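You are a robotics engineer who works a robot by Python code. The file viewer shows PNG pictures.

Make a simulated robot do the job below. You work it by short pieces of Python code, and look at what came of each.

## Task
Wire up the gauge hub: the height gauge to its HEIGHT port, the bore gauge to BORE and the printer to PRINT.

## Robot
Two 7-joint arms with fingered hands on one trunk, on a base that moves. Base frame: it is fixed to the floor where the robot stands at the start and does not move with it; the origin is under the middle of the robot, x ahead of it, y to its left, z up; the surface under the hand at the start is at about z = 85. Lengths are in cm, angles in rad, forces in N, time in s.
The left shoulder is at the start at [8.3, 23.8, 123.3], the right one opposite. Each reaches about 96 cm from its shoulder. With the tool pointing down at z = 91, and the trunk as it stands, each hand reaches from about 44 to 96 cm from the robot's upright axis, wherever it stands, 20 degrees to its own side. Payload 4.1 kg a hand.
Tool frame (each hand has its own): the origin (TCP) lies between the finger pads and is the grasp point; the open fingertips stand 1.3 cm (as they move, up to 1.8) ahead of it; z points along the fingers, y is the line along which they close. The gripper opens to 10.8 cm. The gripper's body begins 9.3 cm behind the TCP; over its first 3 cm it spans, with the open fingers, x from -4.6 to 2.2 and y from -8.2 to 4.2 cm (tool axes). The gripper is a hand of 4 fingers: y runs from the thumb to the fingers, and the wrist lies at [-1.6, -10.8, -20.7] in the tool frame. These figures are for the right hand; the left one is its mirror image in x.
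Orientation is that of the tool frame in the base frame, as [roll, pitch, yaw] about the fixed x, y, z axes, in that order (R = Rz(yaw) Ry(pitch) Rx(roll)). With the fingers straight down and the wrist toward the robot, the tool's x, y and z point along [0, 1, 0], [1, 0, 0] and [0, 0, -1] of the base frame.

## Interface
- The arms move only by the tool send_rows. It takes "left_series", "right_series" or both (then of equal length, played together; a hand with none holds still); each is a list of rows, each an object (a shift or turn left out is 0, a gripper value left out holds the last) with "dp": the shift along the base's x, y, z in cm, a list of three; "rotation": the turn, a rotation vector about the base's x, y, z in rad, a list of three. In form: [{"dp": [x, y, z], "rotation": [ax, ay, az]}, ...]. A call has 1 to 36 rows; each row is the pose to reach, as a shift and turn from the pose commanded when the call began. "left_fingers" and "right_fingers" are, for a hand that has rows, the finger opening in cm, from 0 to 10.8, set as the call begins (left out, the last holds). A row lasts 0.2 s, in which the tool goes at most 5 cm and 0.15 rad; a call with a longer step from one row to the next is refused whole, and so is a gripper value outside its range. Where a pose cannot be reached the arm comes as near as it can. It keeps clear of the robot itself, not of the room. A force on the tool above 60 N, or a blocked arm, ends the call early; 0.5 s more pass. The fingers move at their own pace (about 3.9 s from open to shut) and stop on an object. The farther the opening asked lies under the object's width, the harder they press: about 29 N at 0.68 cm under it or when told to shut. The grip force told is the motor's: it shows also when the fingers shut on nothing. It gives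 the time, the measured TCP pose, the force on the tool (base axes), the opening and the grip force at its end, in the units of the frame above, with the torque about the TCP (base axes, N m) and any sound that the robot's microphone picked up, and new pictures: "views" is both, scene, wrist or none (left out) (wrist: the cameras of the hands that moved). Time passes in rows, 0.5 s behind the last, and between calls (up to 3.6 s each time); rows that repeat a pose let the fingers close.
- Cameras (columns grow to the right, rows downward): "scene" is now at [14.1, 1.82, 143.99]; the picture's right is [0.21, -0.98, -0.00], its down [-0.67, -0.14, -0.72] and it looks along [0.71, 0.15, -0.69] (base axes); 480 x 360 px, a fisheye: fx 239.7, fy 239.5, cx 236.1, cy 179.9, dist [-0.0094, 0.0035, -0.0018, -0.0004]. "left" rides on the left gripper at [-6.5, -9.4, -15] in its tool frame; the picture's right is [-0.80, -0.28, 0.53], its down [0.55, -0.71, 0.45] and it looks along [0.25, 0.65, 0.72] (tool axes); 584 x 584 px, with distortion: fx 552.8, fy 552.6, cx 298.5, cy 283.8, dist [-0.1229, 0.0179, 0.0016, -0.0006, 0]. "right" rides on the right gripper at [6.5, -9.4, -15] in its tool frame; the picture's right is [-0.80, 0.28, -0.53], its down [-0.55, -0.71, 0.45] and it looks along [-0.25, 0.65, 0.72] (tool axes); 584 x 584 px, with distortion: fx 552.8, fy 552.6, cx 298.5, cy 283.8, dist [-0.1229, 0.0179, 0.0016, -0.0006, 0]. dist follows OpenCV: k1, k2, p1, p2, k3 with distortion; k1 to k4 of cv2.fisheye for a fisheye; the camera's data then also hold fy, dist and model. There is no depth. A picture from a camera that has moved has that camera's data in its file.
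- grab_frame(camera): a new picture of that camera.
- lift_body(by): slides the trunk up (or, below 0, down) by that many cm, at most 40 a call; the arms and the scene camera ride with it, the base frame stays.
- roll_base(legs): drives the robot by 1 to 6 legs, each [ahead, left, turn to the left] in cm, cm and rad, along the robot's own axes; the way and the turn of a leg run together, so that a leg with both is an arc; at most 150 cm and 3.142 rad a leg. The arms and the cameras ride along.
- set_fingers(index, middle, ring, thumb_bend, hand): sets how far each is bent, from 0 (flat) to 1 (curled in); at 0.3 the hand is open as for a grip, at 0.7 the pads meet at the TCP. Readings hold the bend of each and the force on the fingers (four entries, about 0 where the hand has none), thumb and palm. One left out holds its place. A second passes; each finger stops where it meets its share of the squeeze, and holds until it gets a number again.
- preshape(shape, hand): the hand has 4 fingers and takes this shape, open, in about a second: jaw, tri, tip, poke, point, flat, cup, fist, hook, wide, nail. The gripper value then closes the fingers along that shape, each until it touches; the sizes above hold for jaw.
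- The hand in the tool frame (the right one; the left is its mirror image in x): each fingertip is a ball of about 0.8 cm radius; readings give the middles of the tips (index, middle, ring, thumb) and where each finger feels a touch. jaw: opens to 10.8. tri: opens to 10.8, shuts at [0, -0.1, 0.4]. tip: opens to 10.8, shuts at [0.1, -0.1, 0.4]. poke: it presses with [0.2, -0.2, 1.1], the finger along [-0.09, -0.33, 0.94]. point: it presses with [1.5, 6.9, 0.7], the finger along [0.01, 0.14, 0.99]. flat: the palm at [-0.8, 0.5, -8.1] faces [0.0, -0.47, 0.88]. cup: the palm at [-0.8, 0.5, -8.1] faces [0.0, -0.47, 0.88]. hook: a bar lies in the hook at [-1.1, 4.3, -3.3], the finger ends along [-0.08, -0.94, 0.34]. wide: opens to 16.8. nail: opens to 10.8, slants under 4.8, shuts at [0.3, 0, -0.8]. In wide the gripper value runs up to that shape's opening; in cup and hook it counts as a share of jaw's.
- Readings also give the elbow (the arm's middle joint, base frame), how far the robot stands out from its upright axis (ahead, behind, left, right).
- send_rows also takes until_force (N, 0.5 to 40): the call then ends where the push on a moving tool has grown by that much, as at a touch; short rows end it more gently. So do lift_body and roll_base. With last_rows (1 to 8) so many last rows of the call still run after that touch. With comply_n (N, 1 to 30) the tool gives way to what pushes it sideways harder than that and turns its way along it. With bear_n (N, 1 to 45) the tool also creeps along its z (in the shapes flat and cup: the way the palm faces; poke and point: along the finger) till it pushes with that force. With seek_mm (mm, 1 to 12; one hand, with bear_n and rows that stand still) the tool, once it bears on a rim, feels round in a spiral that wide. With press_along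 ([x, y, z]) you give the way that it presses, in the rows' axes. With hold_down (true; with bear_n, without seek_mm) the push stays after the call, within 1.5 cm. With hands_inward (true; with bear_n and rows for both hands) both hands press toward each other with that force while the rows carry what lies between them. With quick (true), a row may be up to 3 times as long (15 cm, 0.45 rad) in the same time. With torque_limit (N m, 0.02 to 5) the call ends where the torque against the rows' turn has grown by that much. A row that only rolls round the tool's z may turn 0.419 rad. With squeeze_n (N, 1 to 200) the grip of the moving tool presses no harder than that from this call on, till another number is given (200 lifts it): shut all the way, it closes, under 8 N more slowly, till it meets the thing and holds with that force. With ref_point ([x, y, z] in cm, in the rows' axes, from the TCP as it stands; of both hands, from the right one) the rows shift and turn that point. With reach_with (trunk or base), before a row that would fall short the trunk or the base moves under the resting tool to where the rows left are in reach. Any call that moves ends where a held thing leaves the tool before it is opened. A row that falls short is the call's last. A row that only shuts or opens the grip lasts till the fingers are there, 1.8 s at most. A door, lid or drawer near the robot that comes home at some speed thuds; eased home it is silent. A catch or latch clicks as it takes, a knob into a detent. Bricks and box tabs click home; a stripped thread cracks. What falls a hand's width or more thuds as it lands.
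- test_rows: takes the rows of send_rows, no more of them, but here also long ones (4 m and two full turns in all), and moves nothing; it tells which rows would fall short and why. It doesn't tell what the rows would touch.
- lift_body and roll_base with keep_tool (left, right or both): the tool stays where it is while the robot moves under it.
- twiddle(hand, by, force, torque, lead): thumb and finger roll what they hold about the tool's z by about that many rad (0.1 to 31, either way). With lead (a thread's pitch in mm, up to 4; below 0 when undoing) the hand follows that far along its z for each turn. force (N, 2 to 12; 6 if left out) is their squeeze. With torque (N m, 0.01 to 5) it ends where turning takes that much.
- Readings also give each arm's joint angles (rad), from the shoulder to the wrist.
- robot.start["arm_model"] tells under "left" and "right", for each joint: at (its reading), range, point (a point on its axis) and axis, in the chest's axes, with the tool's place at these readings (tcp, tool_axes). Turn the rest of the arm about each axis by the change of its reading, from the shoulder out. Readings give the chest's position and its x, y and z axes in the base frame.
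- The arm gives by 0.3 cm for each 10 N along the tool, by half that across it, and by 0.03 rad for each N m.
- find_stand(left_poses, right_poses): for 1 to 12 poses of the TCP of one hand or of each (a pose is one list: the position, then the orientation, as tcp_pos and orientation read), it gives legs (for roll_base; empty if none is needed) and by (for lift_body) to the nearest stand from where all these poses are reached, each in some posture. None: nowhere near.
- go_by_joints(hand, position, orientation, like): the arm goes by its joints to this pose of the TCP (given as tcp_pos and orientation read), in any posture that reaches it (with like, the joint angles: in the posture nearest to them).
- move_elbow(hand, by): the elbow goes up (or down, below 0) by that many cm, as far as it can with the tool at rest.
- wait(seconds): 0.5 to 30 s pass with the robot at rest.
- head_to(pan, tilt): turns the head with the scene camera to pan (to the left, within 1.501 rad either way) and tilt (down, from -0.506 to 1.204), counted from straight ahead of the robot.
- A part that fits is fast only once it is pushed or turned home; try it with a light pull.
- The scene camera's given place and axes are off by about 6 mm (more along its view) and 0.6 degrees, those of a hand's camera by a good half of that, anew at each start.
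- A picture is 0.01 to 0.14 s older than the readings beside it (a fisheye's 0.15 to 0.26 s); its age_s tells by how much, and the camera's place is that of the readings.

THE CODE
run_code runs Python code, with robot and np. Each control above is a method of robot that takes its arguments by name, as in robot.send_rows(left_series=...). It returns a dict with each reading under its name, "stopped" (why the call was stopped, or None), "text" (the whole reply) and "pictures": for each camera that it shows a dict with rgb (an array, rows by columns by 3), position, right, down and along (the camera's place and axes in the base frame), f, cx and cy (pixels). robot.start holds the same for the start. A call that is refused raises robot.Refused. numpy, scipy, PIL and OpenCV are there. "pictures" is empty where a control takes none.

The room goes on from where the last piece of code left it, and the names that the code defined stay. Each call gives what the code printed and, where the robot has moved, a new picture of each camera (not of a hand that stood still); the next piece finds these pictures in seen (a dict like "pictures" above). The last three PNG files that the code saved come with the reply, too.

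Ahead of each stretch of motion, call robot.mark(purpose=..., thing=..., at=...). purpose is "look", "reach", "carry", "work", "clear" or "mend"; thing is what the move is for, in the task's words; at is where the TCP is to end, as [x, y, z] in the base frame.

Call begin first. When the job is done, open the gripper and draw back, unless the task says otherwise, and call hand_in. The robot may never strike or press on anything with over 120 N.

Request:
begin()

```text
The code runs in /workdir/runs/start0.
time_s: 0.0
left_tcp_pos: [60.43, 30.03, 107.63]
left_orientation: [-3.138, -0.001, 1.571]
left_contact_force: [-0.3, -0.6, 0.4]
left_moment: [0.0, -0.02, 0.02]
left_grip_width: 10.79
left_grasp_force: 0.0
left_shape: jaw
left_bend: [0.3, 0.3, 0.3, 0.3]
left_finger forces: [0.0, 0.0, 0.0, 0.0, 0.1, 0.0]
left_fingertips: [[-0.88, 6.13, 0.4], [1.04, 6.04, 0.39], [2.77, 6.2, 0.03], [0.72, -6.1, 0.16]]
left_joint angles: [0.644, 0.639, -0.119, 2.217, 0.639, -2.018, 0.646]
left_elbow: [32.66, 43.55, 101.29]
right_tcp_pos: [63.14, -22.32, 114.54]
right_orientation: [-3.141, 0.001, 1.569]
right_contact_force: [0.0, -1.3, -1.0]
right_moment: [0.05, 0.0, -0.01]
right_grip_width: 10.79
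right_grasp_force: 0.0
right_shape: jaw
right_bend: [0.3, 0.3, 0.3, 0.3]
right_finger forces: [0.1, 0.0, 0.0, 0.1, 0.0, 0.0]
right_fingertips: [[0.9, 6.14, 0.44], [-0.98, 6.25, 0.37], [-2.76, 6.2, -0.02], [-0.69, -6.12, 0.28]]
right_joint angles: [1.171, 1.082, -0.614, 1.817, -2.028, 1.618, -2.318]
right_elbow: [36.21, -50.65, 123.66]
trunk travel left (down, up): [-73.6, 20.4]
robot x, y, heading: [-0.31, 0.09, -0.002]
stands out: [71.4, 28.9, 51.5, 58.9]
chest position: [0.48, -0.09, 122.91]
chest axes: [[1.0, 0.0, -0.0042], [0.0, 1.0, 0.0001], [0.0042, -0.0001, 1.0]]
head pan, tilt: [0.213, 0.757]
at 0 s; pictures: scene, right, left
```

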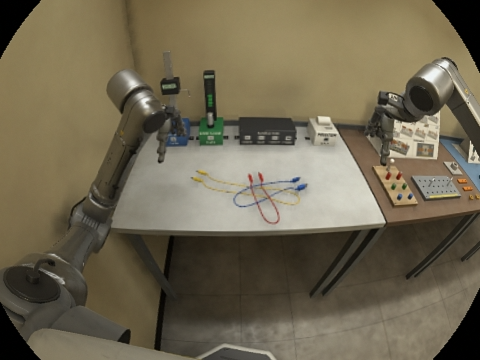

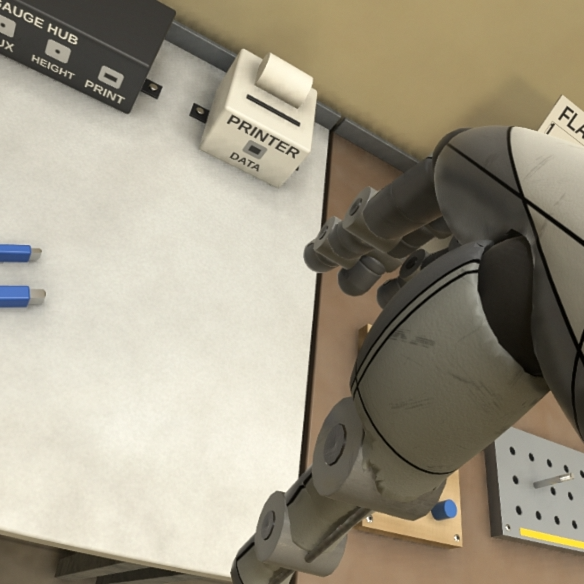

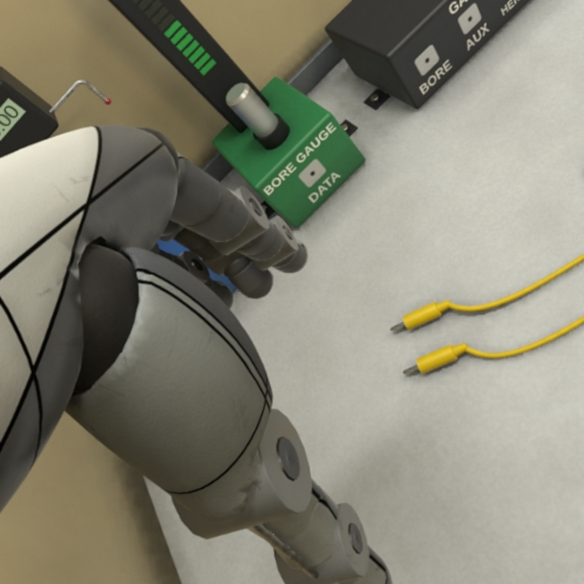

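```python
import cv2, json
from PIL import Image
S=robot.start
print(S.keys())
for k,v in S['pictures'].items():
    print(k,{a:(b if a!='rgb' else b.shape) for a,b in v.items()})
print(json.dumps(S['arm_model'],default=str))
def save(img,name,box=None,s=1):
    if box: img=img[box[1]:box[3],box[0]:box[2]]
    img=cv2.resize(np.ascontiguousarray(img),None,fx=s,fy=s,interpolation=cv2.INTER_CUBIC)
    Image.fromarray(np.clip(img,0,255).astype(np.uint8)).save(name)
save(S['pictures']['scene']['rgb'],'a.png',(140,90,360,240),5)
print([m for m in dir(robot) if not m.startswith('_')])
```

```text
dict_keys(['stopped', 'text', 'time_s', 'left_tcp_pos', 'left_orientation', 'left_contact_force', 'left_moment', 'left_grip_width', 'left_grasp_force', 'left_shape', 'left_bend', 'left_finger forces', 'left_fingertips', 'left_joint angles', 'left_elbow', 'right_tcp_pos', 'right_orientation', 'right_contact_force', 'right_moment', 'right_grip_width', 'right_grasp_force', 'right_shape', 'right_bend', 'right_finger forces', 'right_fingertips', 'right_joint angles', 'right_elbow', 'trunk travel left (down, up)', 'robot x, y, heading', 'stands out', 'chest position', 'chest axes', 'head pan, tilt', 'pictures', 'arm_model'])
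scene {'position': array([ 14.1 ,   1.82, 143.99]), 'right': array([ 0.2114, -0.9774, -0.001 ]), 'down': array([-0.674 , -0.145 , -0.7243]), 'along': array([ 0.7078,  0.1538, -0.6894]), 'f': 239.7, 'cx': 236.1, 'cy': 179.9, 'fy': 239.5, 'dist': array([-0.0094,  0.0035, -0.0018, -0.0004]), 'model': 'fisheye', 'age_s': 0.196, 'rgb': (360, 480, 3)}
right {'position': array([ 53.96, -15.71, 129.51]), 'right': array([ 0.2843, -0.7972,  0.5326]), 'down': array([-0.7057, -0.55  , -0.4466]), 'along': array([ 0.6489, -0.2489, -0.7189]), 'f': 552.8, 'cx': 298.5, 'cy': 283.8, 'fy': 552.6, 'dist': array([-0.1229,  0.0179,  0.0016, -0.0006,  0.    ]), 'model': 'radial', 'age_s': 0.121, 'rgb': (584, 584, 3)}
left {'position': array([ 51.2 ,  23.56, 122.93]), 'right': array([-0.2851, -0.7976, -0.5315]), 'down': array([-0.7068,  0.5496, -0.4454]), 'along': array([ 0.6473,  0.2487, -0.7205]), 'f': 552.8, 'cx': 298.5, 'cy': 283.8, 'fy': 552.6, 'dist': array([-0.1229,  0.0179,  0.0016, -0.0006,  0.    ]), 'model': 'radial', 'age_s': 0.116, 'rgb': (584, 584, 3)}
{"left": {"at": [0.64333, 0.63809, -0.11903, 2.21587, 0.63809, -2.01673, 0.64647], "range": [[-1.15192, 2.96706], [-0.40143, 2.56563], [-2.56563, 2.56563], [0.03491, 2.51327], [-2.86234, 2.86234], [-2.00713, 2.00713], [-3.00197, 3.00197]], "point": [[6.49, 16.58, 0.06], [7.79, 23.81, 0.48], [14.32, 30.01, -6.65], [32.13, 43.62, -21.68], [38.39, 38.72, -14.04], [48.47, 31.73, 5.86], [51.81, 31.73, 1.49]], "axis": [[0.0012, -0.9554, -0.2954], [0.7977, -0.1772, 0.5765], [-0.5685, -0.5399, 0.6207], [0.1051, -0.796, -0.5961], [-0.3101, 0.5433, -0.7802], [-0.4784, -0.7983, -0.3658], [-0.6074, 0.0, 0.7944]], "slides": [false, false, false, false, false, false, false], "tcp": [59.43, 30.1, -14.76], "tool_axes": [[0.0, 1.0, -0.0001], [1.0, 0.0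, 0.007], [0.007, -0.0001, -1.0]]}, "right": {"at": [1.17164, 1.08141, -0.61523, 1.81654, -2.0279, 1.6174, -2.31727], "range": [[-1.15192, 2.96706], [-0.40143, 2.56563], [-2.56563, 2.56563], [0.03491, 2.51327], [-2.86234, 2.86234], [-2.00713, 2.00713], [-3.00197, 3.00197]], "point": [[6.49, -16.55, 0.06], [8.48, -23.52, 1.34], [16.0, -32.18, 0.73], [35.71, -50.61, 0.74], [43.63, -44.74, 5.67], [51.28, -23.85, 12.84], [54.62, -23.84, 8.47]], "axis": [[-0.0012, -0.9553, 0.2956], [-0.385, -0.2724, -0.8818], [0.6543, -0.7544, -0.0527], [-0.3094, -0.3306, 0.8916], [0.5102, 0.7336, 0.449], [-0.5836, 0.6787, -0.4458], [0.6074, 0.0004, -0.7944]], "slides": [false, false, false, false, false, false, false], "tcp": [62.25, -22.22, -7.78], "tool_axes": [[-0.0006, 1.0, 0.0001], [1.0, 0.0006, 0.007], [0.007, 0.0001, -1.0]]}}
['Refused', 'start']
at 0 s; pictures: a.png
```

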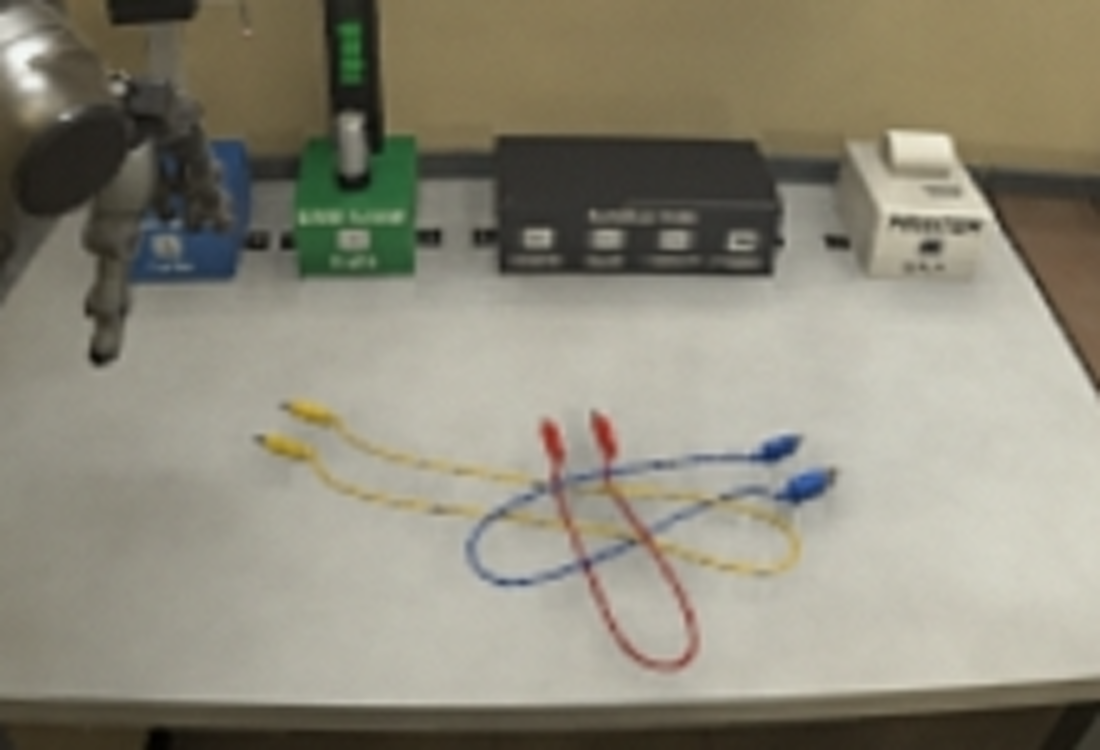

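```python
def grab(cam,n=6):
    fr=[]
    for i in range(n):
        r=robot.grab_frame(camera=cam)
        p=r['pictures'][cam]
        fr.append(p['rgb'].astype(np.float32))
    p=dict(p); p['rgb']=np.mean(fr,0); p['sd']=float(np.std(fr,0).mean())
    return p
P0={c:grab(c) for c in ['scene','left','right']}
print({c:P0[c]['sd'] for c in P0})
save(P0['right']['rgb'],'a.png',(0,0,330,330),4)
save(P0['left']['rgb'],'b.png',(250,0,584,400),3)
save(P0['scene']['rgb'],'c.png',(180,160,320,230),9)
```

```text
{'scene': 0.6536717414855957, 'left': 4.777553558349609, 'right': 5.320418834686279}
at 0 s; pictures: a.png, b.png, c.png
```

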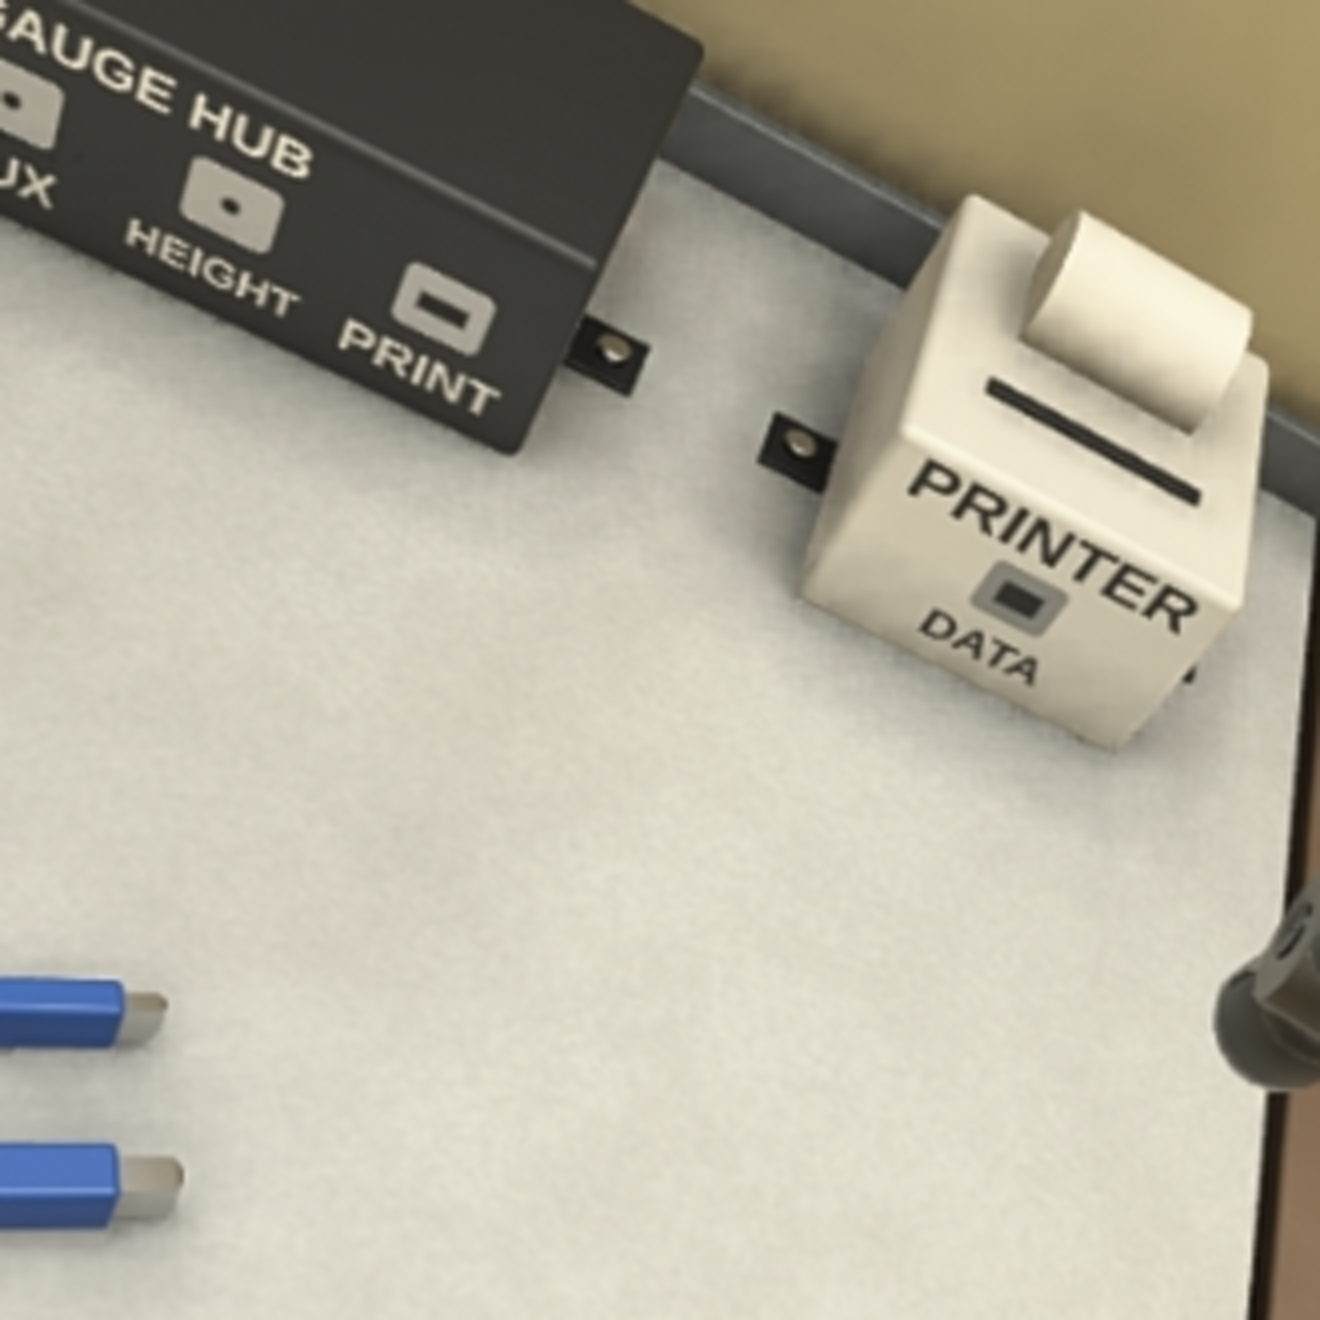

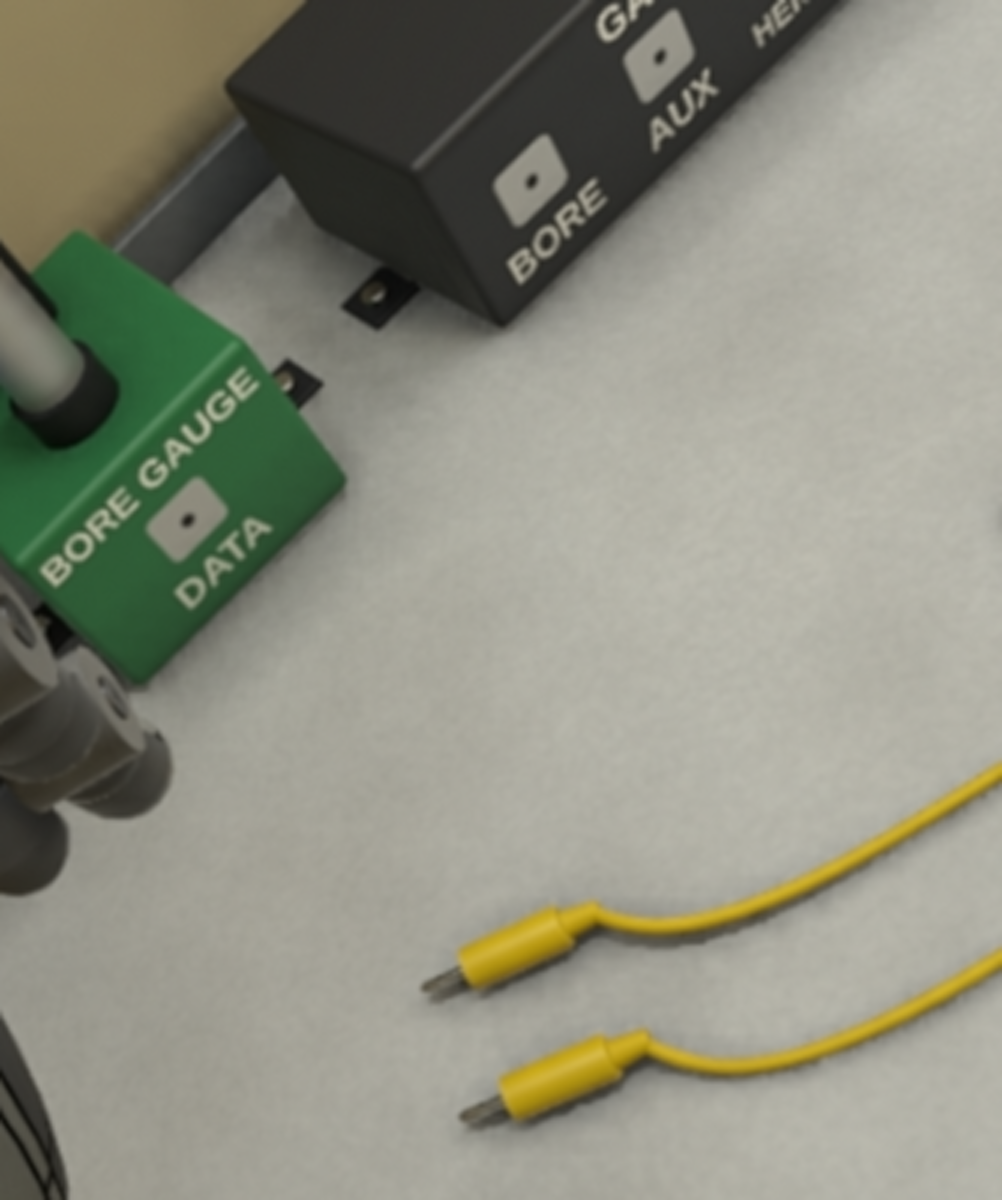

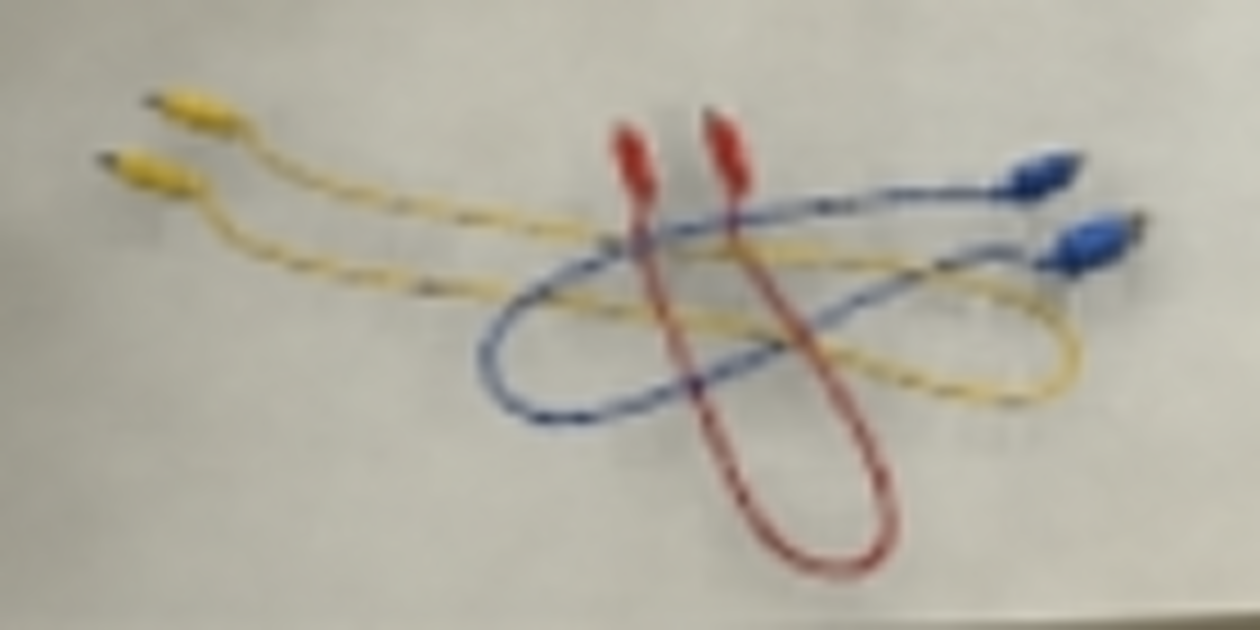

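```python
from scipy.spatial.transform import Rotation as Rot
np.set_printoptions(precision=3,suppress=True,linewidth=160)
def Kof(p): return np.array([[p['f'],0,p['cx']],[0,p['fy'],p['cy']],[0,0,1.]])
def Rof(p): return np.array([p['right'],p['down'],p['along']]).T
def ray(p,uv):
    a=np.array(uv,float).reshape(1,1,2)
    if p['model']=='fisheye': n=cv2.fisheye.undistortPoints(a,Kof(p),np.array(p['dist'],float))
    else: n=cv2.undistortPointsIter(a,Kof(p),np.array(p['dist'],float),None,None,(3,50,1e-9))
    d=Rof(p)@np.array([*n.ravel(),1.]); return d/np.linalg.norm(d)
def proj(p,X):
    X=np.atleast_2d(np.array(X,float)); c=(X-p['position'])@Rof(p)
    if p['model']=='fisheye': u,_=cv2.fisheye.projectPoints(c.reshape(-1,1,3),np.zeros(3),np.zeros(3),Kof(p),np.array(p['dist'],float))
    else: u,_=cv2.projectPoints(c.reshape(-1,1,3),np.zeros(3),np.zeros(3),Kof(p),np.array(p['dist'],float))
    return u.reshape(-1,2)
def onz(p,uv,z):
    d=ray(p,uv); return p['position']+d*(z-p['position'][2])/d[2]
def onplane(p,uv,P,n):
    d=ray(p,uv); return p['position']+d*np.dot(np.array(P)-p['position'],n)/np.dot(d,n)
def tri(obs):
    A=np.zeros((3,3));b=np.zeros(3)
    for p,uv in obs:
        d=ray(p,uv);M=np.eye(3)-np.outer(d,d);A+=M;b+=M@p['position']
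    X=np.linalg.solve(A,b)
    return X,[float(np.round(np.linalg.norm(np.cross(X-p['position'],ray(p,uv))),3)) for p,uv in obs]
def un(uv,box,s): return ((uv[0]+.5)/s-.5+box[0],(uv[1]+.5)/s-.5+box[1])
R_=lambda *uv:un(uv,(0,0),4); L_=lambda *uv:un(uv,(250,0),3); S_=lambda *uv:un(uv,(140,90),5); S9=lambda *uv:un(uv,(180,160),9)
l,r,s=P0['left'],P0['right'],P0['scene']
print('aux',tri([(l,L_(659,57)),(r,R_(12,100))]),tri([(l,L_(659,57)),(r,R_(12,100)),(s,S_(606,239))]))
print('height',tri([(r,R_(231,205)),(s,S_(674,239))]))
print('print',tri([(r,R_(443,309)),(s,S_(743,240))]))
print('printer',tri([(r,R_(1019,598)),(s,S_(931,246))]))
print('bore',tri([(l,L_(532,180)),(s,S_(537,238))]))
print('boreg',tri([(l,L_(188,520)),(s,S_(353,239))]))
for n,p,uv in [('hub FL',l,L_(503,326)),('hub FR',r,R_(514,456)),('pr FL',r,R_(803,597)),('pr FR',r,R_(1116,750)),('bg FR',l,L_(346,486)),('bg FL',l,L_(140,686)),
  ('s hub FL',s,S_(500,274)),('s hub FR',s,S_(773,275)),('s bg FL',s,S_(299,275)),('s bg FR',s,S_(415,274)),('s hg FR',s,S_(236,277))]:
    print(n,onz(p,uv,85))
for n,p,uv in [('y1 tip',l,L_(423,991)),('y1 front',l,L_(466,970)),('y1 back',l,L_(566,926)),('y1 boot',l,L_(597,912)),('y2 tip',l,L_(461,1118)),('y2 front',l,L_(507,1099)),('y2 back',l,L_(613,1056)),
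  ('B tip',r,R_(165,1012)),('B front',r,R_(121,1015)),('A tip',r,R_(180,1185)),('A front',r,R_(116,1185))]:
    print(n,onz(p,uv,85.6))
for n,uv in [('y1 tip',(143,100)),('y1 boot',(245,125)),('y2 tip',(97,158)),('y2 boot',(200,187)),('r1 tip',(620,120)),('r1 boot',(645,210)),('r2 tip',(710,108)),('r2 boot',(742,200)),('B tip',(1083,158)),('B boot',(1000,190)),('A tip',(1145,220)),('A boot',(1040,265)),('edge',(1200,615))]:
    print(n,onz(s,S9(*uv),85.6))
cab={'y':[(245,125),(290,172),(400,205),(600,240),(800,255),(950,278),(1040,300),(1075,350),(1050,392),(1000,400),(900,380),(760,335),(630,310),(430,288),(300,265),(230,235),(200,187)],
'r':[(645,210),(645,260),(695,385),(740,495),(790,560),(840,573),(890,540),(885,480),(840,395),(790,320),(735,240),(742,200)],
'b':[(1000,190),(900,197),(740,218),(620,250),(520,305),(485,360),(510,408),(570,420),(695,385),(790,345),(900,282),(980,252),(1040,265)]}
for k,v in cab.items():
    X=np.array([onz(s,S9(*uv),85.3) for uv in v]); print(k,np.linalg.norm(np.diff(X,axis=0),axis=1).sum())
for uv in [(112,228),(384,223),(335,125),(250,231)]: print(onz(s,uv,85))
```

```text
aux (array([97.074,  9.083, 88.905]), [0.264, 0.264]) (array([97.032,  9.189, 89.142]), [0.093, 0.46, 0.385])
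height (array([98.424,  3.652, 89.087]), [0.4, 0.4])
print (array([99.343, -2.074, 89.431]), [0.329, 0.329])
printer (array([103.294, -18.635,  89.456]), [0.176, 0.176])
bore (array([95.131, 14.896, 89.866]), [0.138, 0.138])
boreg (array([91.305, 29.472, 90.205]), [0.235, 0.235])
hub FL [95.764 17.841 85.   ]
hub FR [100.627  -5.169  85.   ]
pr FL [102.782 -13.797  85.   ]
pr FR [105.425 -24.04   85.   ]
bg FR [93.815 25.18  85.   ]
bg FL [91.712 34.628 85.   ]
s hub FL [96.469 18.168 85.   ]
s hub FR [101.863  -5.086  85.   ]
s bg FL [92.898 35.084 85.   ]
s bg FR [94.97  25.273 85.   ]
s hg FR [91.608 40.477 85.   ]
y1 tip [75.014 30.668 85.6  ]
y1 front [74.847 29.382 85.6  ]
y1 back [74.34  26.533 85.6  ]
y1 boot [74.194 25.667 85.6  ]
y2 tip [71.196 31.283 85.6  ]
y2 front [70.978 30.012 85.6  ]
y2 back [70.465 27.178 85.6  ]
B tip [79.62  -8.066 85.6  ]
B front [78.975 -7.402 85.6  ]
A tip [ 76.339 -10.57   85.6  ]
A front [75.567 -9.552 85.6  ]
y1 tip [75.742 30.702 85.6  ]
y1 boot [75.142 26.055 85.6  ]
y2 tip [71.993 31.373 85.6  ]
y2 boot [71.265 26.719 85.6  ]
r1 tip [78.627 11.227 85.6  ]
r1 boot [73.678  9.363 85.6  ]
r2 tip [80.135  7.75  85.6  ]
r2 boot [75.028  5.736 85.6  ]
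B tip [80.419 -7.705 85.6  ]
B boot [77.773 -4.358 85.6  ]
A tip [ 77.284 -10.306  85.6  ]
A boot [73.876 -6.128 85.6  ]
edge [ 58.251 -12.469  85.6  ]
y 73.83181210947143
r 39.38221959532556
b 48.97688349629948
[44.11  49.489 85.   ]
[ 64.397 -38.964  85.   ]
[126.305 -26.794  85.   ]
[54.094  6.327 85.   ]
at 0 s; pictures: none, as the robot has not moved
```

```python
save(s['rgb'],'a.png',None,3)
save(s['rgb'],'b.png',(110,30,250,170),8)
save(l['rgb'],'c.png',(0,0,380,300),3)
t=robot.test_rows(right_series=[{'dp':[5,20,-15],'rotation':[0,0,-1.2]},{'dp':[10,20,-20],'rotation':[0,0,-2.4]}])
print(t)
```

```text
{'stopped': None, 'text': 'right hand would fall short: row 2 (row 2: joint 4 at its end (1 is at the shoulder); short by 3.0 cm and 0.506 rad; no clear posture reaches the last pose from here; it does with the base 20.0 cm ahead and 0.0 to the left; it does with the tool turned by [0.349, -0.384, 0.0] rad about the base axes; with reach_with the robot looks for a place from which the rows are in reach)\nright fingertips at the last pose, as now bent (base frame): [[69.2, -7.0, 94.2], [67.8, -5.7, 94.2], [66.6, -4.4, 94.6], [77.1, 2.4, 94.4]]', 'right hand would fall short': 'row 2 (row 2: joint 4 at its end (1 is at the shoulder); short by 3.0 cm and 0.506 rad; no clear posture reaches the last pose from here; it does with the base 20.0 cm ahead and 0.0 to the left; it does with the tool turned by [0.349, -0.384, 0.0] rad about the base axes; with reach_with the robot looks for a place from which the rows are in reach)', 'right fingertips at the last pose, as now bent (base frame)': [[69.2, -7.0, 94.2], [67.8, -5.7, 94.2], [66.6, -4.4, 94.6], [77.1, 2.4, 94.4]], 'pictures': {}}
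at 0 s; pictures: scene, a.png, b.png, c.png
```

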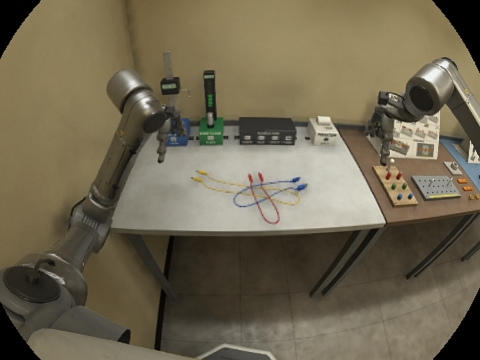

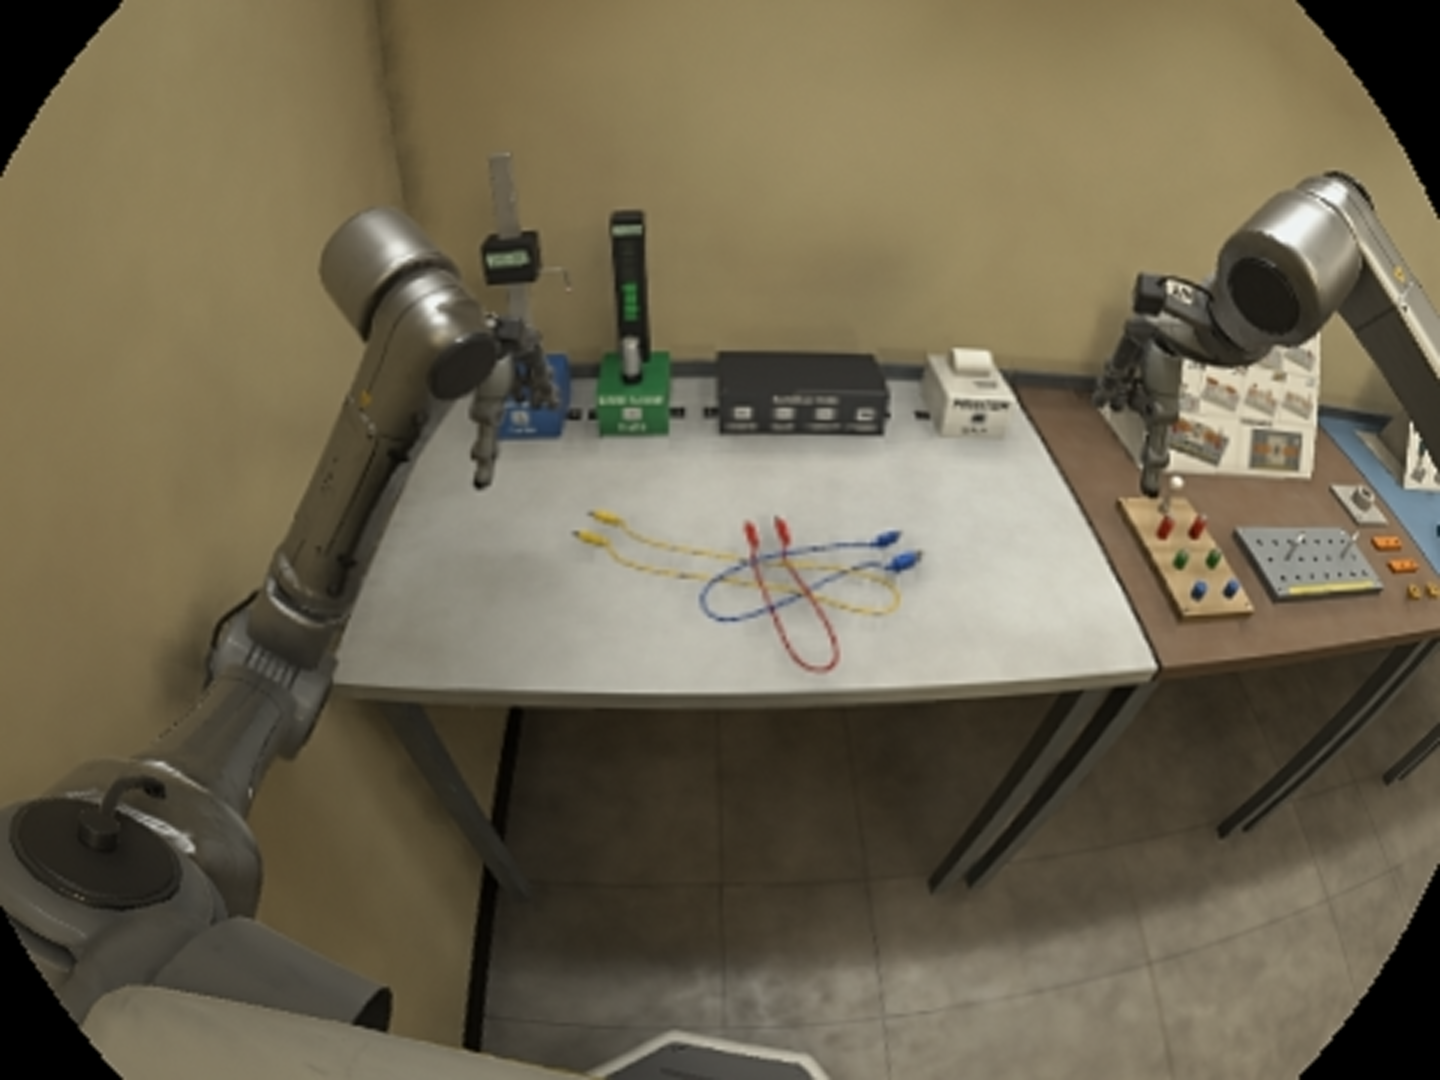

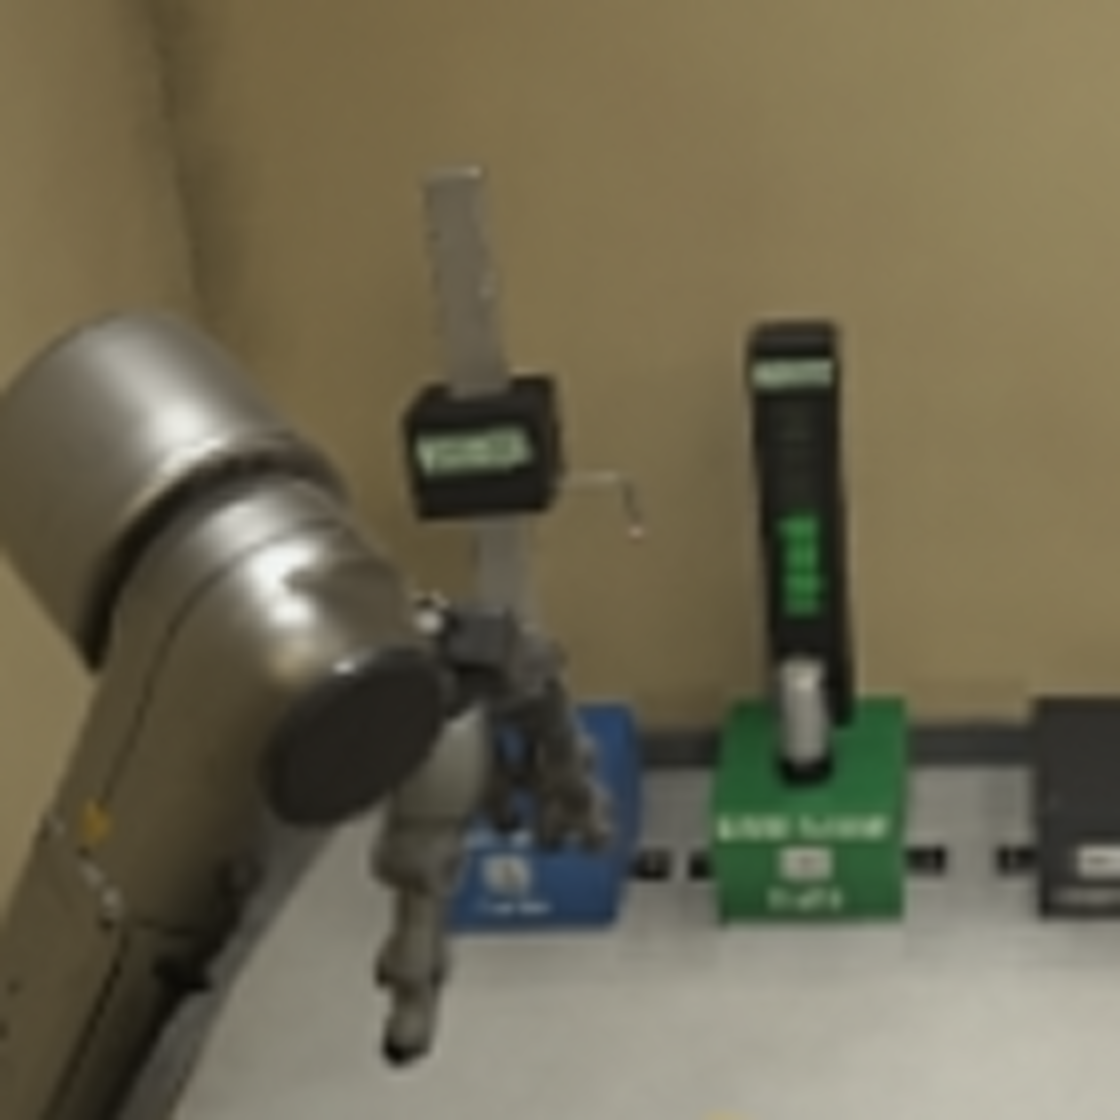

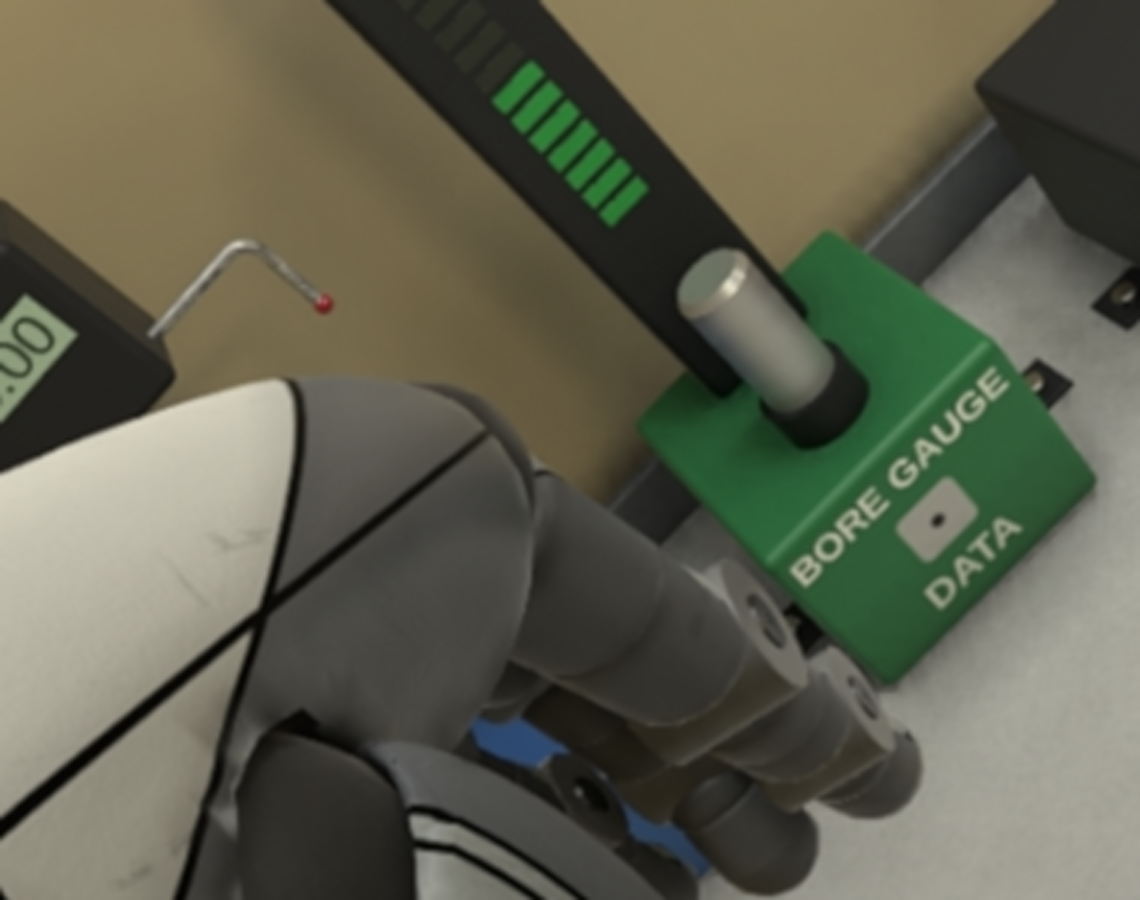

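```python
TH=0.212
def Rz(a): return Rot.from_rotvec([0,0,a]).as_matrix()
def B2T(X): return np.array(X,float)@Rz(TH)
def T2B(X): return np.array(X,float)@Rz(TH).T
S3=lambda *uv:un(uv,(0,0),3); S8=lambda *uv:un(uv,(110,30),8); L3=lambda *uv:un(uv,(0,0),3)
for uv in [(523,710),(497,880),(482,1045)]: print('floor/skirt',B2T(onz(s,S3(*uv),0)))
for uv in [(335,685),(1157,668),(750,690),(400,500),(450,405),(900,380)]: print('table',B2T(onz(s,S3(*uv),85)))
for uv in [(675,1033),(780,1048)]: print('base',B2T(onz(s,S3(*uv),30)))
for uv in [(520,895),(938,890)]: print('leg',B2T(onz(s,S3(*uv),0)))
for uv in [(378,10),(405,200)]: print('corner',B2T(onplane(s,S3(*uv),T2B([120,0,0]),T2B([1,0,0]))))
for n,a,b in [('scriber',(323,304),(637,528)),('scr bend',(243,243),(622,479)),('probe top',(712,280),(800,665)),('led top',(520,85),(797,517)),('bg top back R',(828,231),(904,700)),('bg top front R',(993,342),(908,808)),('hub back L',(976,85),(1035,702)),('lcd TR',(25,297),(525,430))]:
    X,e=tri([(l,L3(*a)),(s,S8(*b))]); print(n,B2T(X),e)
N=T2B([1,0,0])
for n,p,uv in [('aux',l,L_(659,57)),('aux',r,R_(12,100)),('bore',l,L_(532,180)),('bg',l,L_(188,520)),('height',r,R_(231,205)),('print',r,R_(443,309)),('printer',r,R_(1019,598)),('hg',s,S8(505,875)),('bg',s,S8(806,862))]:
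    print(n,B2T(onplane(p,uv,T2B([97.1,0,0]),N)))
for n,X in [('y1',[74.6,28,85.6]),('y2',[70.7,28.6,85.6]),('r1',[75.5,10.2,85.6]),('r2',[76.7,6.6,85.6]),('B',[78.2,-6.5,85.6]),('A',[74.7,-8.4,85.6])]: print(n,B2T(X))
```

```text
floor/skirt [106.206  43.964   0.   ]
floor/skirt [62.324 43.46   0.   ]
floor/skirt [26.052 42.256  0.   ]
table [53.515 39.353 85.   ]
table [ 54.985 -52.345  85.   ]
table [54.698 -5.114 85.   ]
table [84.185 41.026 85.   ]
table [107.667  40.457  85.   ]
table [114.492 -32.378  85.   ]
base [28.11   4.023 30.   ]
base [ 25.496 -11.469  30.   ]
leg [59.383 38.046  0.   ]
leg [ 59.717 -48.683   0.   ]
corner [120.     46.05  147.585]
corner [120.     46.2   116.359]
scriber [109.98   19.141 102.992] [0.107, 0.107]
scr bend [107.003  18.995 107.127] [0.128, 0.128]
probe top [100.545   9.674  98.823] [0.308, 0.308]
led top [105.367   9.821 105.12 ] [0.216, 0.216]
bg top back R [108.601   4.994  92.487] [0.155, 0.155]
bg top front R [98.475  4.422 91.482] [0.279, 0.279]
hub back L [108.321  -2.294  92.599] [0.046, 0.046]
lcd TR [105.712  23.77  110.853] [0.215, 0.215]
aux [ 97.1   -11.6    89.011]
aux [ 97.1   -11.413  88.308]
bore [97.1   -5.856 88.92 ]
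bg [97.1    9.617 88.615]
height [ 97.1   -17.227  88.505]
print [ 97.1   -23.021  88.68 ]
printer [ 97.1   -40.093  89.233]
hg [97.1   25.799 89.018]
bg [97.1    9.622 89.406]
y1 [78.821 11.676 85.6  ]
y2 [75.135 13.083 85.6  ]
r1 [75.956 -5.915 85.6  ]
r2 [76.372 -9.687 85.6  ]
B [ 75.082 -22.809  85.6  ]
A [ 71.26 -23.93  85.6 ]
at 0 s; pictures: none, as the robot has not moved
```

```python
from scipy.optimize import least_squares, minimize
AM={h:{k:np.array(v,float) for k,v in S['arm_model'][h].items()} for h in ['left','right']}
def rod(a,t):
    K=np.array([[0,-a[2],a[1]],[a[2],0,-a[0]],[-a[1],a[0],0]]); return np.eye(3)+np.sin(t)*K+(1-np.cos(t))*K@K
for h in AM: AM[h]['axis']/=np.linalg.norm(AM[h]['axis'],axis=1)[:,None]
def fk(h,q):
    m=AM[h];R=np.eye(3);p=np.zeros(3);pts=[];ax=[]
    for i in range(7):
        c=R@m['point'][i]+p;a=R@m['axis'][i];pts.append(c);ax.append(a)
        Q=rod(a,q[i]-m['at'][i]);R=Q@R;p=Q@(p-c)+c
    return R@m['tcp']+p,R@m['tool_axes'].T,np.array(pts),np.array(ax)
def ikstep(h,q,P,R,it=40,cen=0.0):
    m=AM[h];lo,hi=m['range'].T;q=q.copy()
    for k in range(it):
        p,Rr,pts,ax=fk(h,q)
        e=np.r_[(P-p)/30,cv2.Rodrigues(R@Rr.T)[0].ravel()]
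        J=np.vstack([np.cross(ax,p-pts).T/30,ax.T])
        Ji=J.T@np.linalg.inv(J@J.T+1e-3*np.eye(6))
        g=-(np.maximum(0,q-(hi-.5))-np.maximum(0,(lo+.5)-q))
        dq=Ji@e+(cen*(np.eye(7)-Ji@J)@g if k<it-8 else 0)
        dq*=min(1,.3/max(1e-9,np.abs(dq).max()))
        q=np.clip(q+dq,lo,hi)
        if np.abs(dq).max()<1e-4:break
    return q,np.linalg.norm(e)
def Rplug(h,yaw,roll=0,pitch=0):
    # tool frame with the plug (index side) along yaw, fingers down
    R0=np.array([[1,0,0],[0,-1,0],[0,0,-1.]]) if h=='right' else np.array([[-1,0,0],[0,1,0],[0,0,-1.]])
    return Rz(yaw)@Rot.from_rotvec([0,pitch,0]).as_matrix()@Rot.from_rotvec([roll,0,0]).as_matrix()@R0
def sim(h,stand,lift,seq,pr=True):
    C=np.array([stand[0],stand[1],122.9+lift]);RC=Rz(stand[2]);q=AM[h]['at'].copy()
    p,Rr,_,_=fk(h,q);cur=np.r_[RC@p+C,stand[2]+(np.pi/2 if h=='right' else -np.pi/2),0];worst=9
    for nm,*w in seq:
        w=np.array(w+[0]*(5-len(w)),float);emax=0;tmax=-99
        for u in np.linspace(0,1,12)[1:]:
            x=cur+(w-cur)*u
            q,e=ikstep(h,q,RC.T@(x[:3]-C),RC.T@Rplug(h,x[3],x[4]),cen=.3,it=20);emax=max(e,emax)
            el=RC@fk(h,q)[2][3]+C;tmax=max(tmax,el[1])
        cur=w;lo,hi=AM[h]['range'].T;mg=np.minimum(q-lo,hi-q)
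        if pr:print(f'{nm:8s}',q.round(2),'marg %.2f j%d'%(mg.min(),mg.argmin()+1),'err %.3f'%emax,'elbow',el.round(0),round(tmax))
    return q
d=np.radians
W=dict(y1=(78.8,11.7,86.2,d(68)),y2=(75.1,13.1,86.2,d(68)),r1=(76,-5.9,86.2,d(9)),r2=(76.4,-9.7,86.2,d(9)),B=(75.1,-22.8,86.2,d(-63)),A=(71.3,-23.9,86.2,d(-63)),
 HG=(95,25.7,89.2,0),BG=(95,9.6,89.2,0),BORE=(95,-5.8,89.2,0),HEIGHT=(95,-17.2,89.2,0),PRINT=(95,-23,89.2,0),PR=(95,-40.1,89.2,0))
sq=lambda *a:[(k,*W[k]) for k in a]
for stand,lift in [((24,-12,0),0),((24,-12,0),12),((28,-12,0),18)]:
    print('==',stand,lift)
    print('left');sim('left',stand,lift,sq('r1','BG','r2','BORE','y2','HG','A','PRINT'))
    print('right');sim('right',stand,lift,sq('r2','BORE','B','PR','A','PRINT','y1','HEIGHT'))
```

```text
== (24, -12, 0) 0
left
r1       [ 2.14 -0.09 -2.5   1.71  2.43 -0.89  3.  ] marg 0.00 j7 err 0.283 elbow [ 63.  -9. 138.] 40
BG       [ 1.66  0.52 -2.08  1.37  1.61 -1.43  2.7 ] marg 0.31 j7 err 0.000 elbow [ 71.  16. 129.] 16
r2       [ 2.13 -0.13 -2.45  1.61  2.46 -0.98  3.  ] marg 0.00 j7 err 0.035 elbow [ 62. -11. 136.] 16
BORE     [ 1.71  0.15 -2.11  1.05  1.84 -1.48  2.67] marg 0.33 j7 err 0.001 elbow [ 70.   2. 127.] 2
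y2       [ 1.98  0.31 -2.57  1.65  2.86 -0.97  3.  ] marg 0.00 j3 err 0.421 elbow [ 69.   6. 138.] 6
HG       [ 1.57  0.82 -2.06  1.43  1.43 -1.36  2.55] marg 0.46 j7 err 0.368 elbow [ 67.  27. 128.] 27
A        [ 1.59  0.12 -1.84  1.92  1.03 -1.63  2.72] marg 0.29 j7 err 0.000 elbow [ 70.   2. 122.] 27
PRINT    [ 1.61 -0.16 -1.76  0.64  1.58 -1.74  2.65] marg 0.24 j2 err 0.125 elbow [ 66.  -8. 120.] 2
right
r2       [ 1.72  0.14 -1.97  1.28 -1.45  1.53 -0.33] marg 0.47 j6 err 0.000 elbow [ 70. -25. 127.] -25
BORE     [ 1.44 -0.4  -2.16  0.03 -1.4   1.78 -1.34] marg 0.00 j2 err 0.748 elbow [ 60. -11. 112.] -11
B        [ 1.6   0.5  -2.07  1.3  -0.92  1.46  0.35] marg 0.50 j3 err 0.511 elbow [ 71. -40. 126.] -13
PR       [ 1.61  0.62 -2.07  0.98 -1.54  1.4  -0.9 ] marg 0.50 j3 err 0.000 elbow [ 70. -44. 128.] -40
A        [ 1.58  0.57 -2.03  1.46 -0.98  1.41  0.45] marg 0.53 j3 err 0.000 elbow [ 70. -43. 127.] -42
PRINT    [ 1.64  0.27 -2.08  0.73 -1.4   1.53 -0.85] marg 0.48 j6 err 0.000 elbow [ 71. -31. 125.] -31
y1       [ 1.7  -0.18 -1.74  0.95 -1.93  1.36 -1.16] marg 0.22 j2 err 0.000 elbow [ 65. -15. 123.] -15
HEIGHT   [ 1.61  0.12 -2.01  0.53 -1.43  1.61 -0.89] marg 0.40 j6 err 0.000 elbow [ 70. -26. 123.] -16
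== (24, -12, 0) 12
left
r1       [ 0.87  0.25 -1.3   1.54  0.89 -2.01  3.  ] marg 0.00 j6 err 0.219 elbow [ 62.  14. 112.] 40
BG       [ 1.25  0.44 -1.71  1.11  1.18 -1.57  2.62] marg 0.38 j7 err 0.152 elbow [ 69.  17. 125.] 18
r2       [ 0.89  0.15 -1.29  1.43  0.87 -2.01  3.  ] marg 0.00 j6 err 0.210 elbow [ 62.  10. 112.] 17
BORE     [ 1.33  0.01 -1.81  0.65  1.37 -1.58  2.56] marg 0.41 j2 err 0.145 elbow [ 67.   1. 124.] 10
y2       [ 1.73  0.21 -2.57  1.44  2.86 -0.9   3.  ] marg 0.00 j3 err 0.470 elbow [ 71.   5. 139.] 8
HG       [ 1.35  0.67 -2.04  1.2   1.34 -1.26  2.56] marg 0.45 j7 err 0.404 elbow [ 68.  25. 131.] 25
A        [ 1.26  0.05 -1.9   1.67  0.75 -1.64  2.6 ] marg 0.37 j6 err 0.000 elbow [ 67.   3. 121.] 26
PRINT    [ 1.41 -0.35 -1.9   0.29  1.57 -1.62  2.53] marg 0.05 j2 err 0.242 elbow [ 61. -11. 124.] 3
right
r2       [ 1.43  0.04 -1.92  1.04 -1.7   1.54 -0.37] marg 0.44 j2 err 0.000 elbow [ 68. -25. 127.] -25
BORE     [ 1.36 -0.27 -0.36  0.03 -2.86  1.62 -1.01] marg 0.00 j4 err 0.624 elbow [ 64. -16. 127.] -11
B        [ 1.25  0.4  -1.8   1.02 -1.27  1.56  0.33] marg 0.45 j6 err 0.430 elbow [ 69. -40. 125.] -16
PR       [ 1.4   0.47 -2.07  0.73 -1.59  1.29 -0.93] marg 0.50 j3 err 0.000 elbow [ 70. -41. 130.] -39
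A        [ 1.3   0.46 -1.92  1.21 -1.2   1.43  0.42] marg 0.57 j6 err 0.000 elbow [ 69. -42. 127.] -41
PRINT    [ 1.39  0.08 -2.07  0.36 -1.49  1.45 -0.95] marg 0.32 j4 err 0.000 elbow [ 69. -27. 126.] -27
y1       [ 1.37 -0.31 -1.66  0.67 -2.28  1.31 -1.26] marg 0.09 j2 err 0.000 elbow [ 62. -14. 124.] -14
HEIGHT   [ 1.22 -0.04 -0.7   0.3  -2.86  1.67 -1.04] marg 0.00 j5 err 0.038 elbow [ 67. -24. 123.] -16
== (28, -12, 0) 18
left
r1       [ 0.68  0.18 -1.26  1.48  0.64 -2.01  3.  ] marg 0.00 j6 err 0.169 elbow [ 60.  13. 112.] 40
BG       [ 0.99  0.41 -1.42  1.13  0.84 -1.69  2.6 ] marg 0.31 j6 err 0.117 elbow [ 69.  19. 123.] 19
r2       [ 0.7   0.08 -1.25  1.36  0.62 -2.01  3.  ] marg 0.00 j6 err 0.158 elbow [ 60.   9. 112.] 19
BORE     [ 1.05 -0.01 -1.32  0.67  0.75 -1.71  2.54] marg 0.30 j6 err 0.123 elbow [ 68.   3. 121.] 9
y2       [ 0.54 -0.4   0.63  1.18 -0.96 -1.99  2.49] marg 0.00 j2 err 0.187 elbow [ 54.  -3. 111.] 10
HG       [ 0.64  0.02  0.18  0.88 -0.68 -1.52  1.64] marg 0.42 j2 err 0.000 elbow [ 60.  10. 112.] 10
A        [ 0.27 -0.17 -1.17  1.35 -0.46 -1.68  1.68] marg 0.23 j2 err 0.000 elbow [ 45.   2. 105.] 9
PRINT    [ 1.38 -0.24 -1.95  0.63  1.57 -1.53  2.78] marg 0.16 j2 err 0.201 elbow [ 67.  -8. 129.] 1
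right
r2       [ 1.29 -0.01 -1.91  1.01 -1.82  1.54 -0.3 ] marg 0.39 j2 err 0.000 elbow [ 71. -25. 128.] -25
BORE     [ 1.12 -0.25 -0.48  0.33 -2.86  1.72 -0.9 ] marg 0.00 j5 err 0.455 elbow [ 67. -19. 125.] -13
B        [ 1.11  0.38 -1.72  1.02 -1.42  1.52  0.38] marg 0.48 j6 err 0.365 elbow [ 71. -41. 125.] -18
PR       [ 1.29  0.47 -1.99  0.8  -1.73  1.28 -0.81] marg 0.58 j3 err 0.000 elbow [ 73. -42. 132.] -40
A        [ 1.13  0.43 -1.82  1.19 -1.37  1.43  0.47] marg 0.58 j6 err 0.000 elbow [ 71. -42. 127.] -42
PRINT    [ 1.31  0.1  -2.01  0.47 -1.61  1.4  -0.82] marg 0.43 j4 err 0.000 elbow [ 72. -29. 129.] -29
y1       [ 1.22 -0.38 -1.67  0.61 -2.42  1.29 -1.21] marg 0.02 j2 err 0.000 elbow [ 63. -13. 125.] -13
HEIGHT   [ 1.23 -0.14 -1.15  0.06 -2.46  1.48 -1.  ] marg 0.02 j4 err 0.001 elbow [ 68. -20. 127.] -15
at 0 s; pictures: none, as the robot has not moved
```

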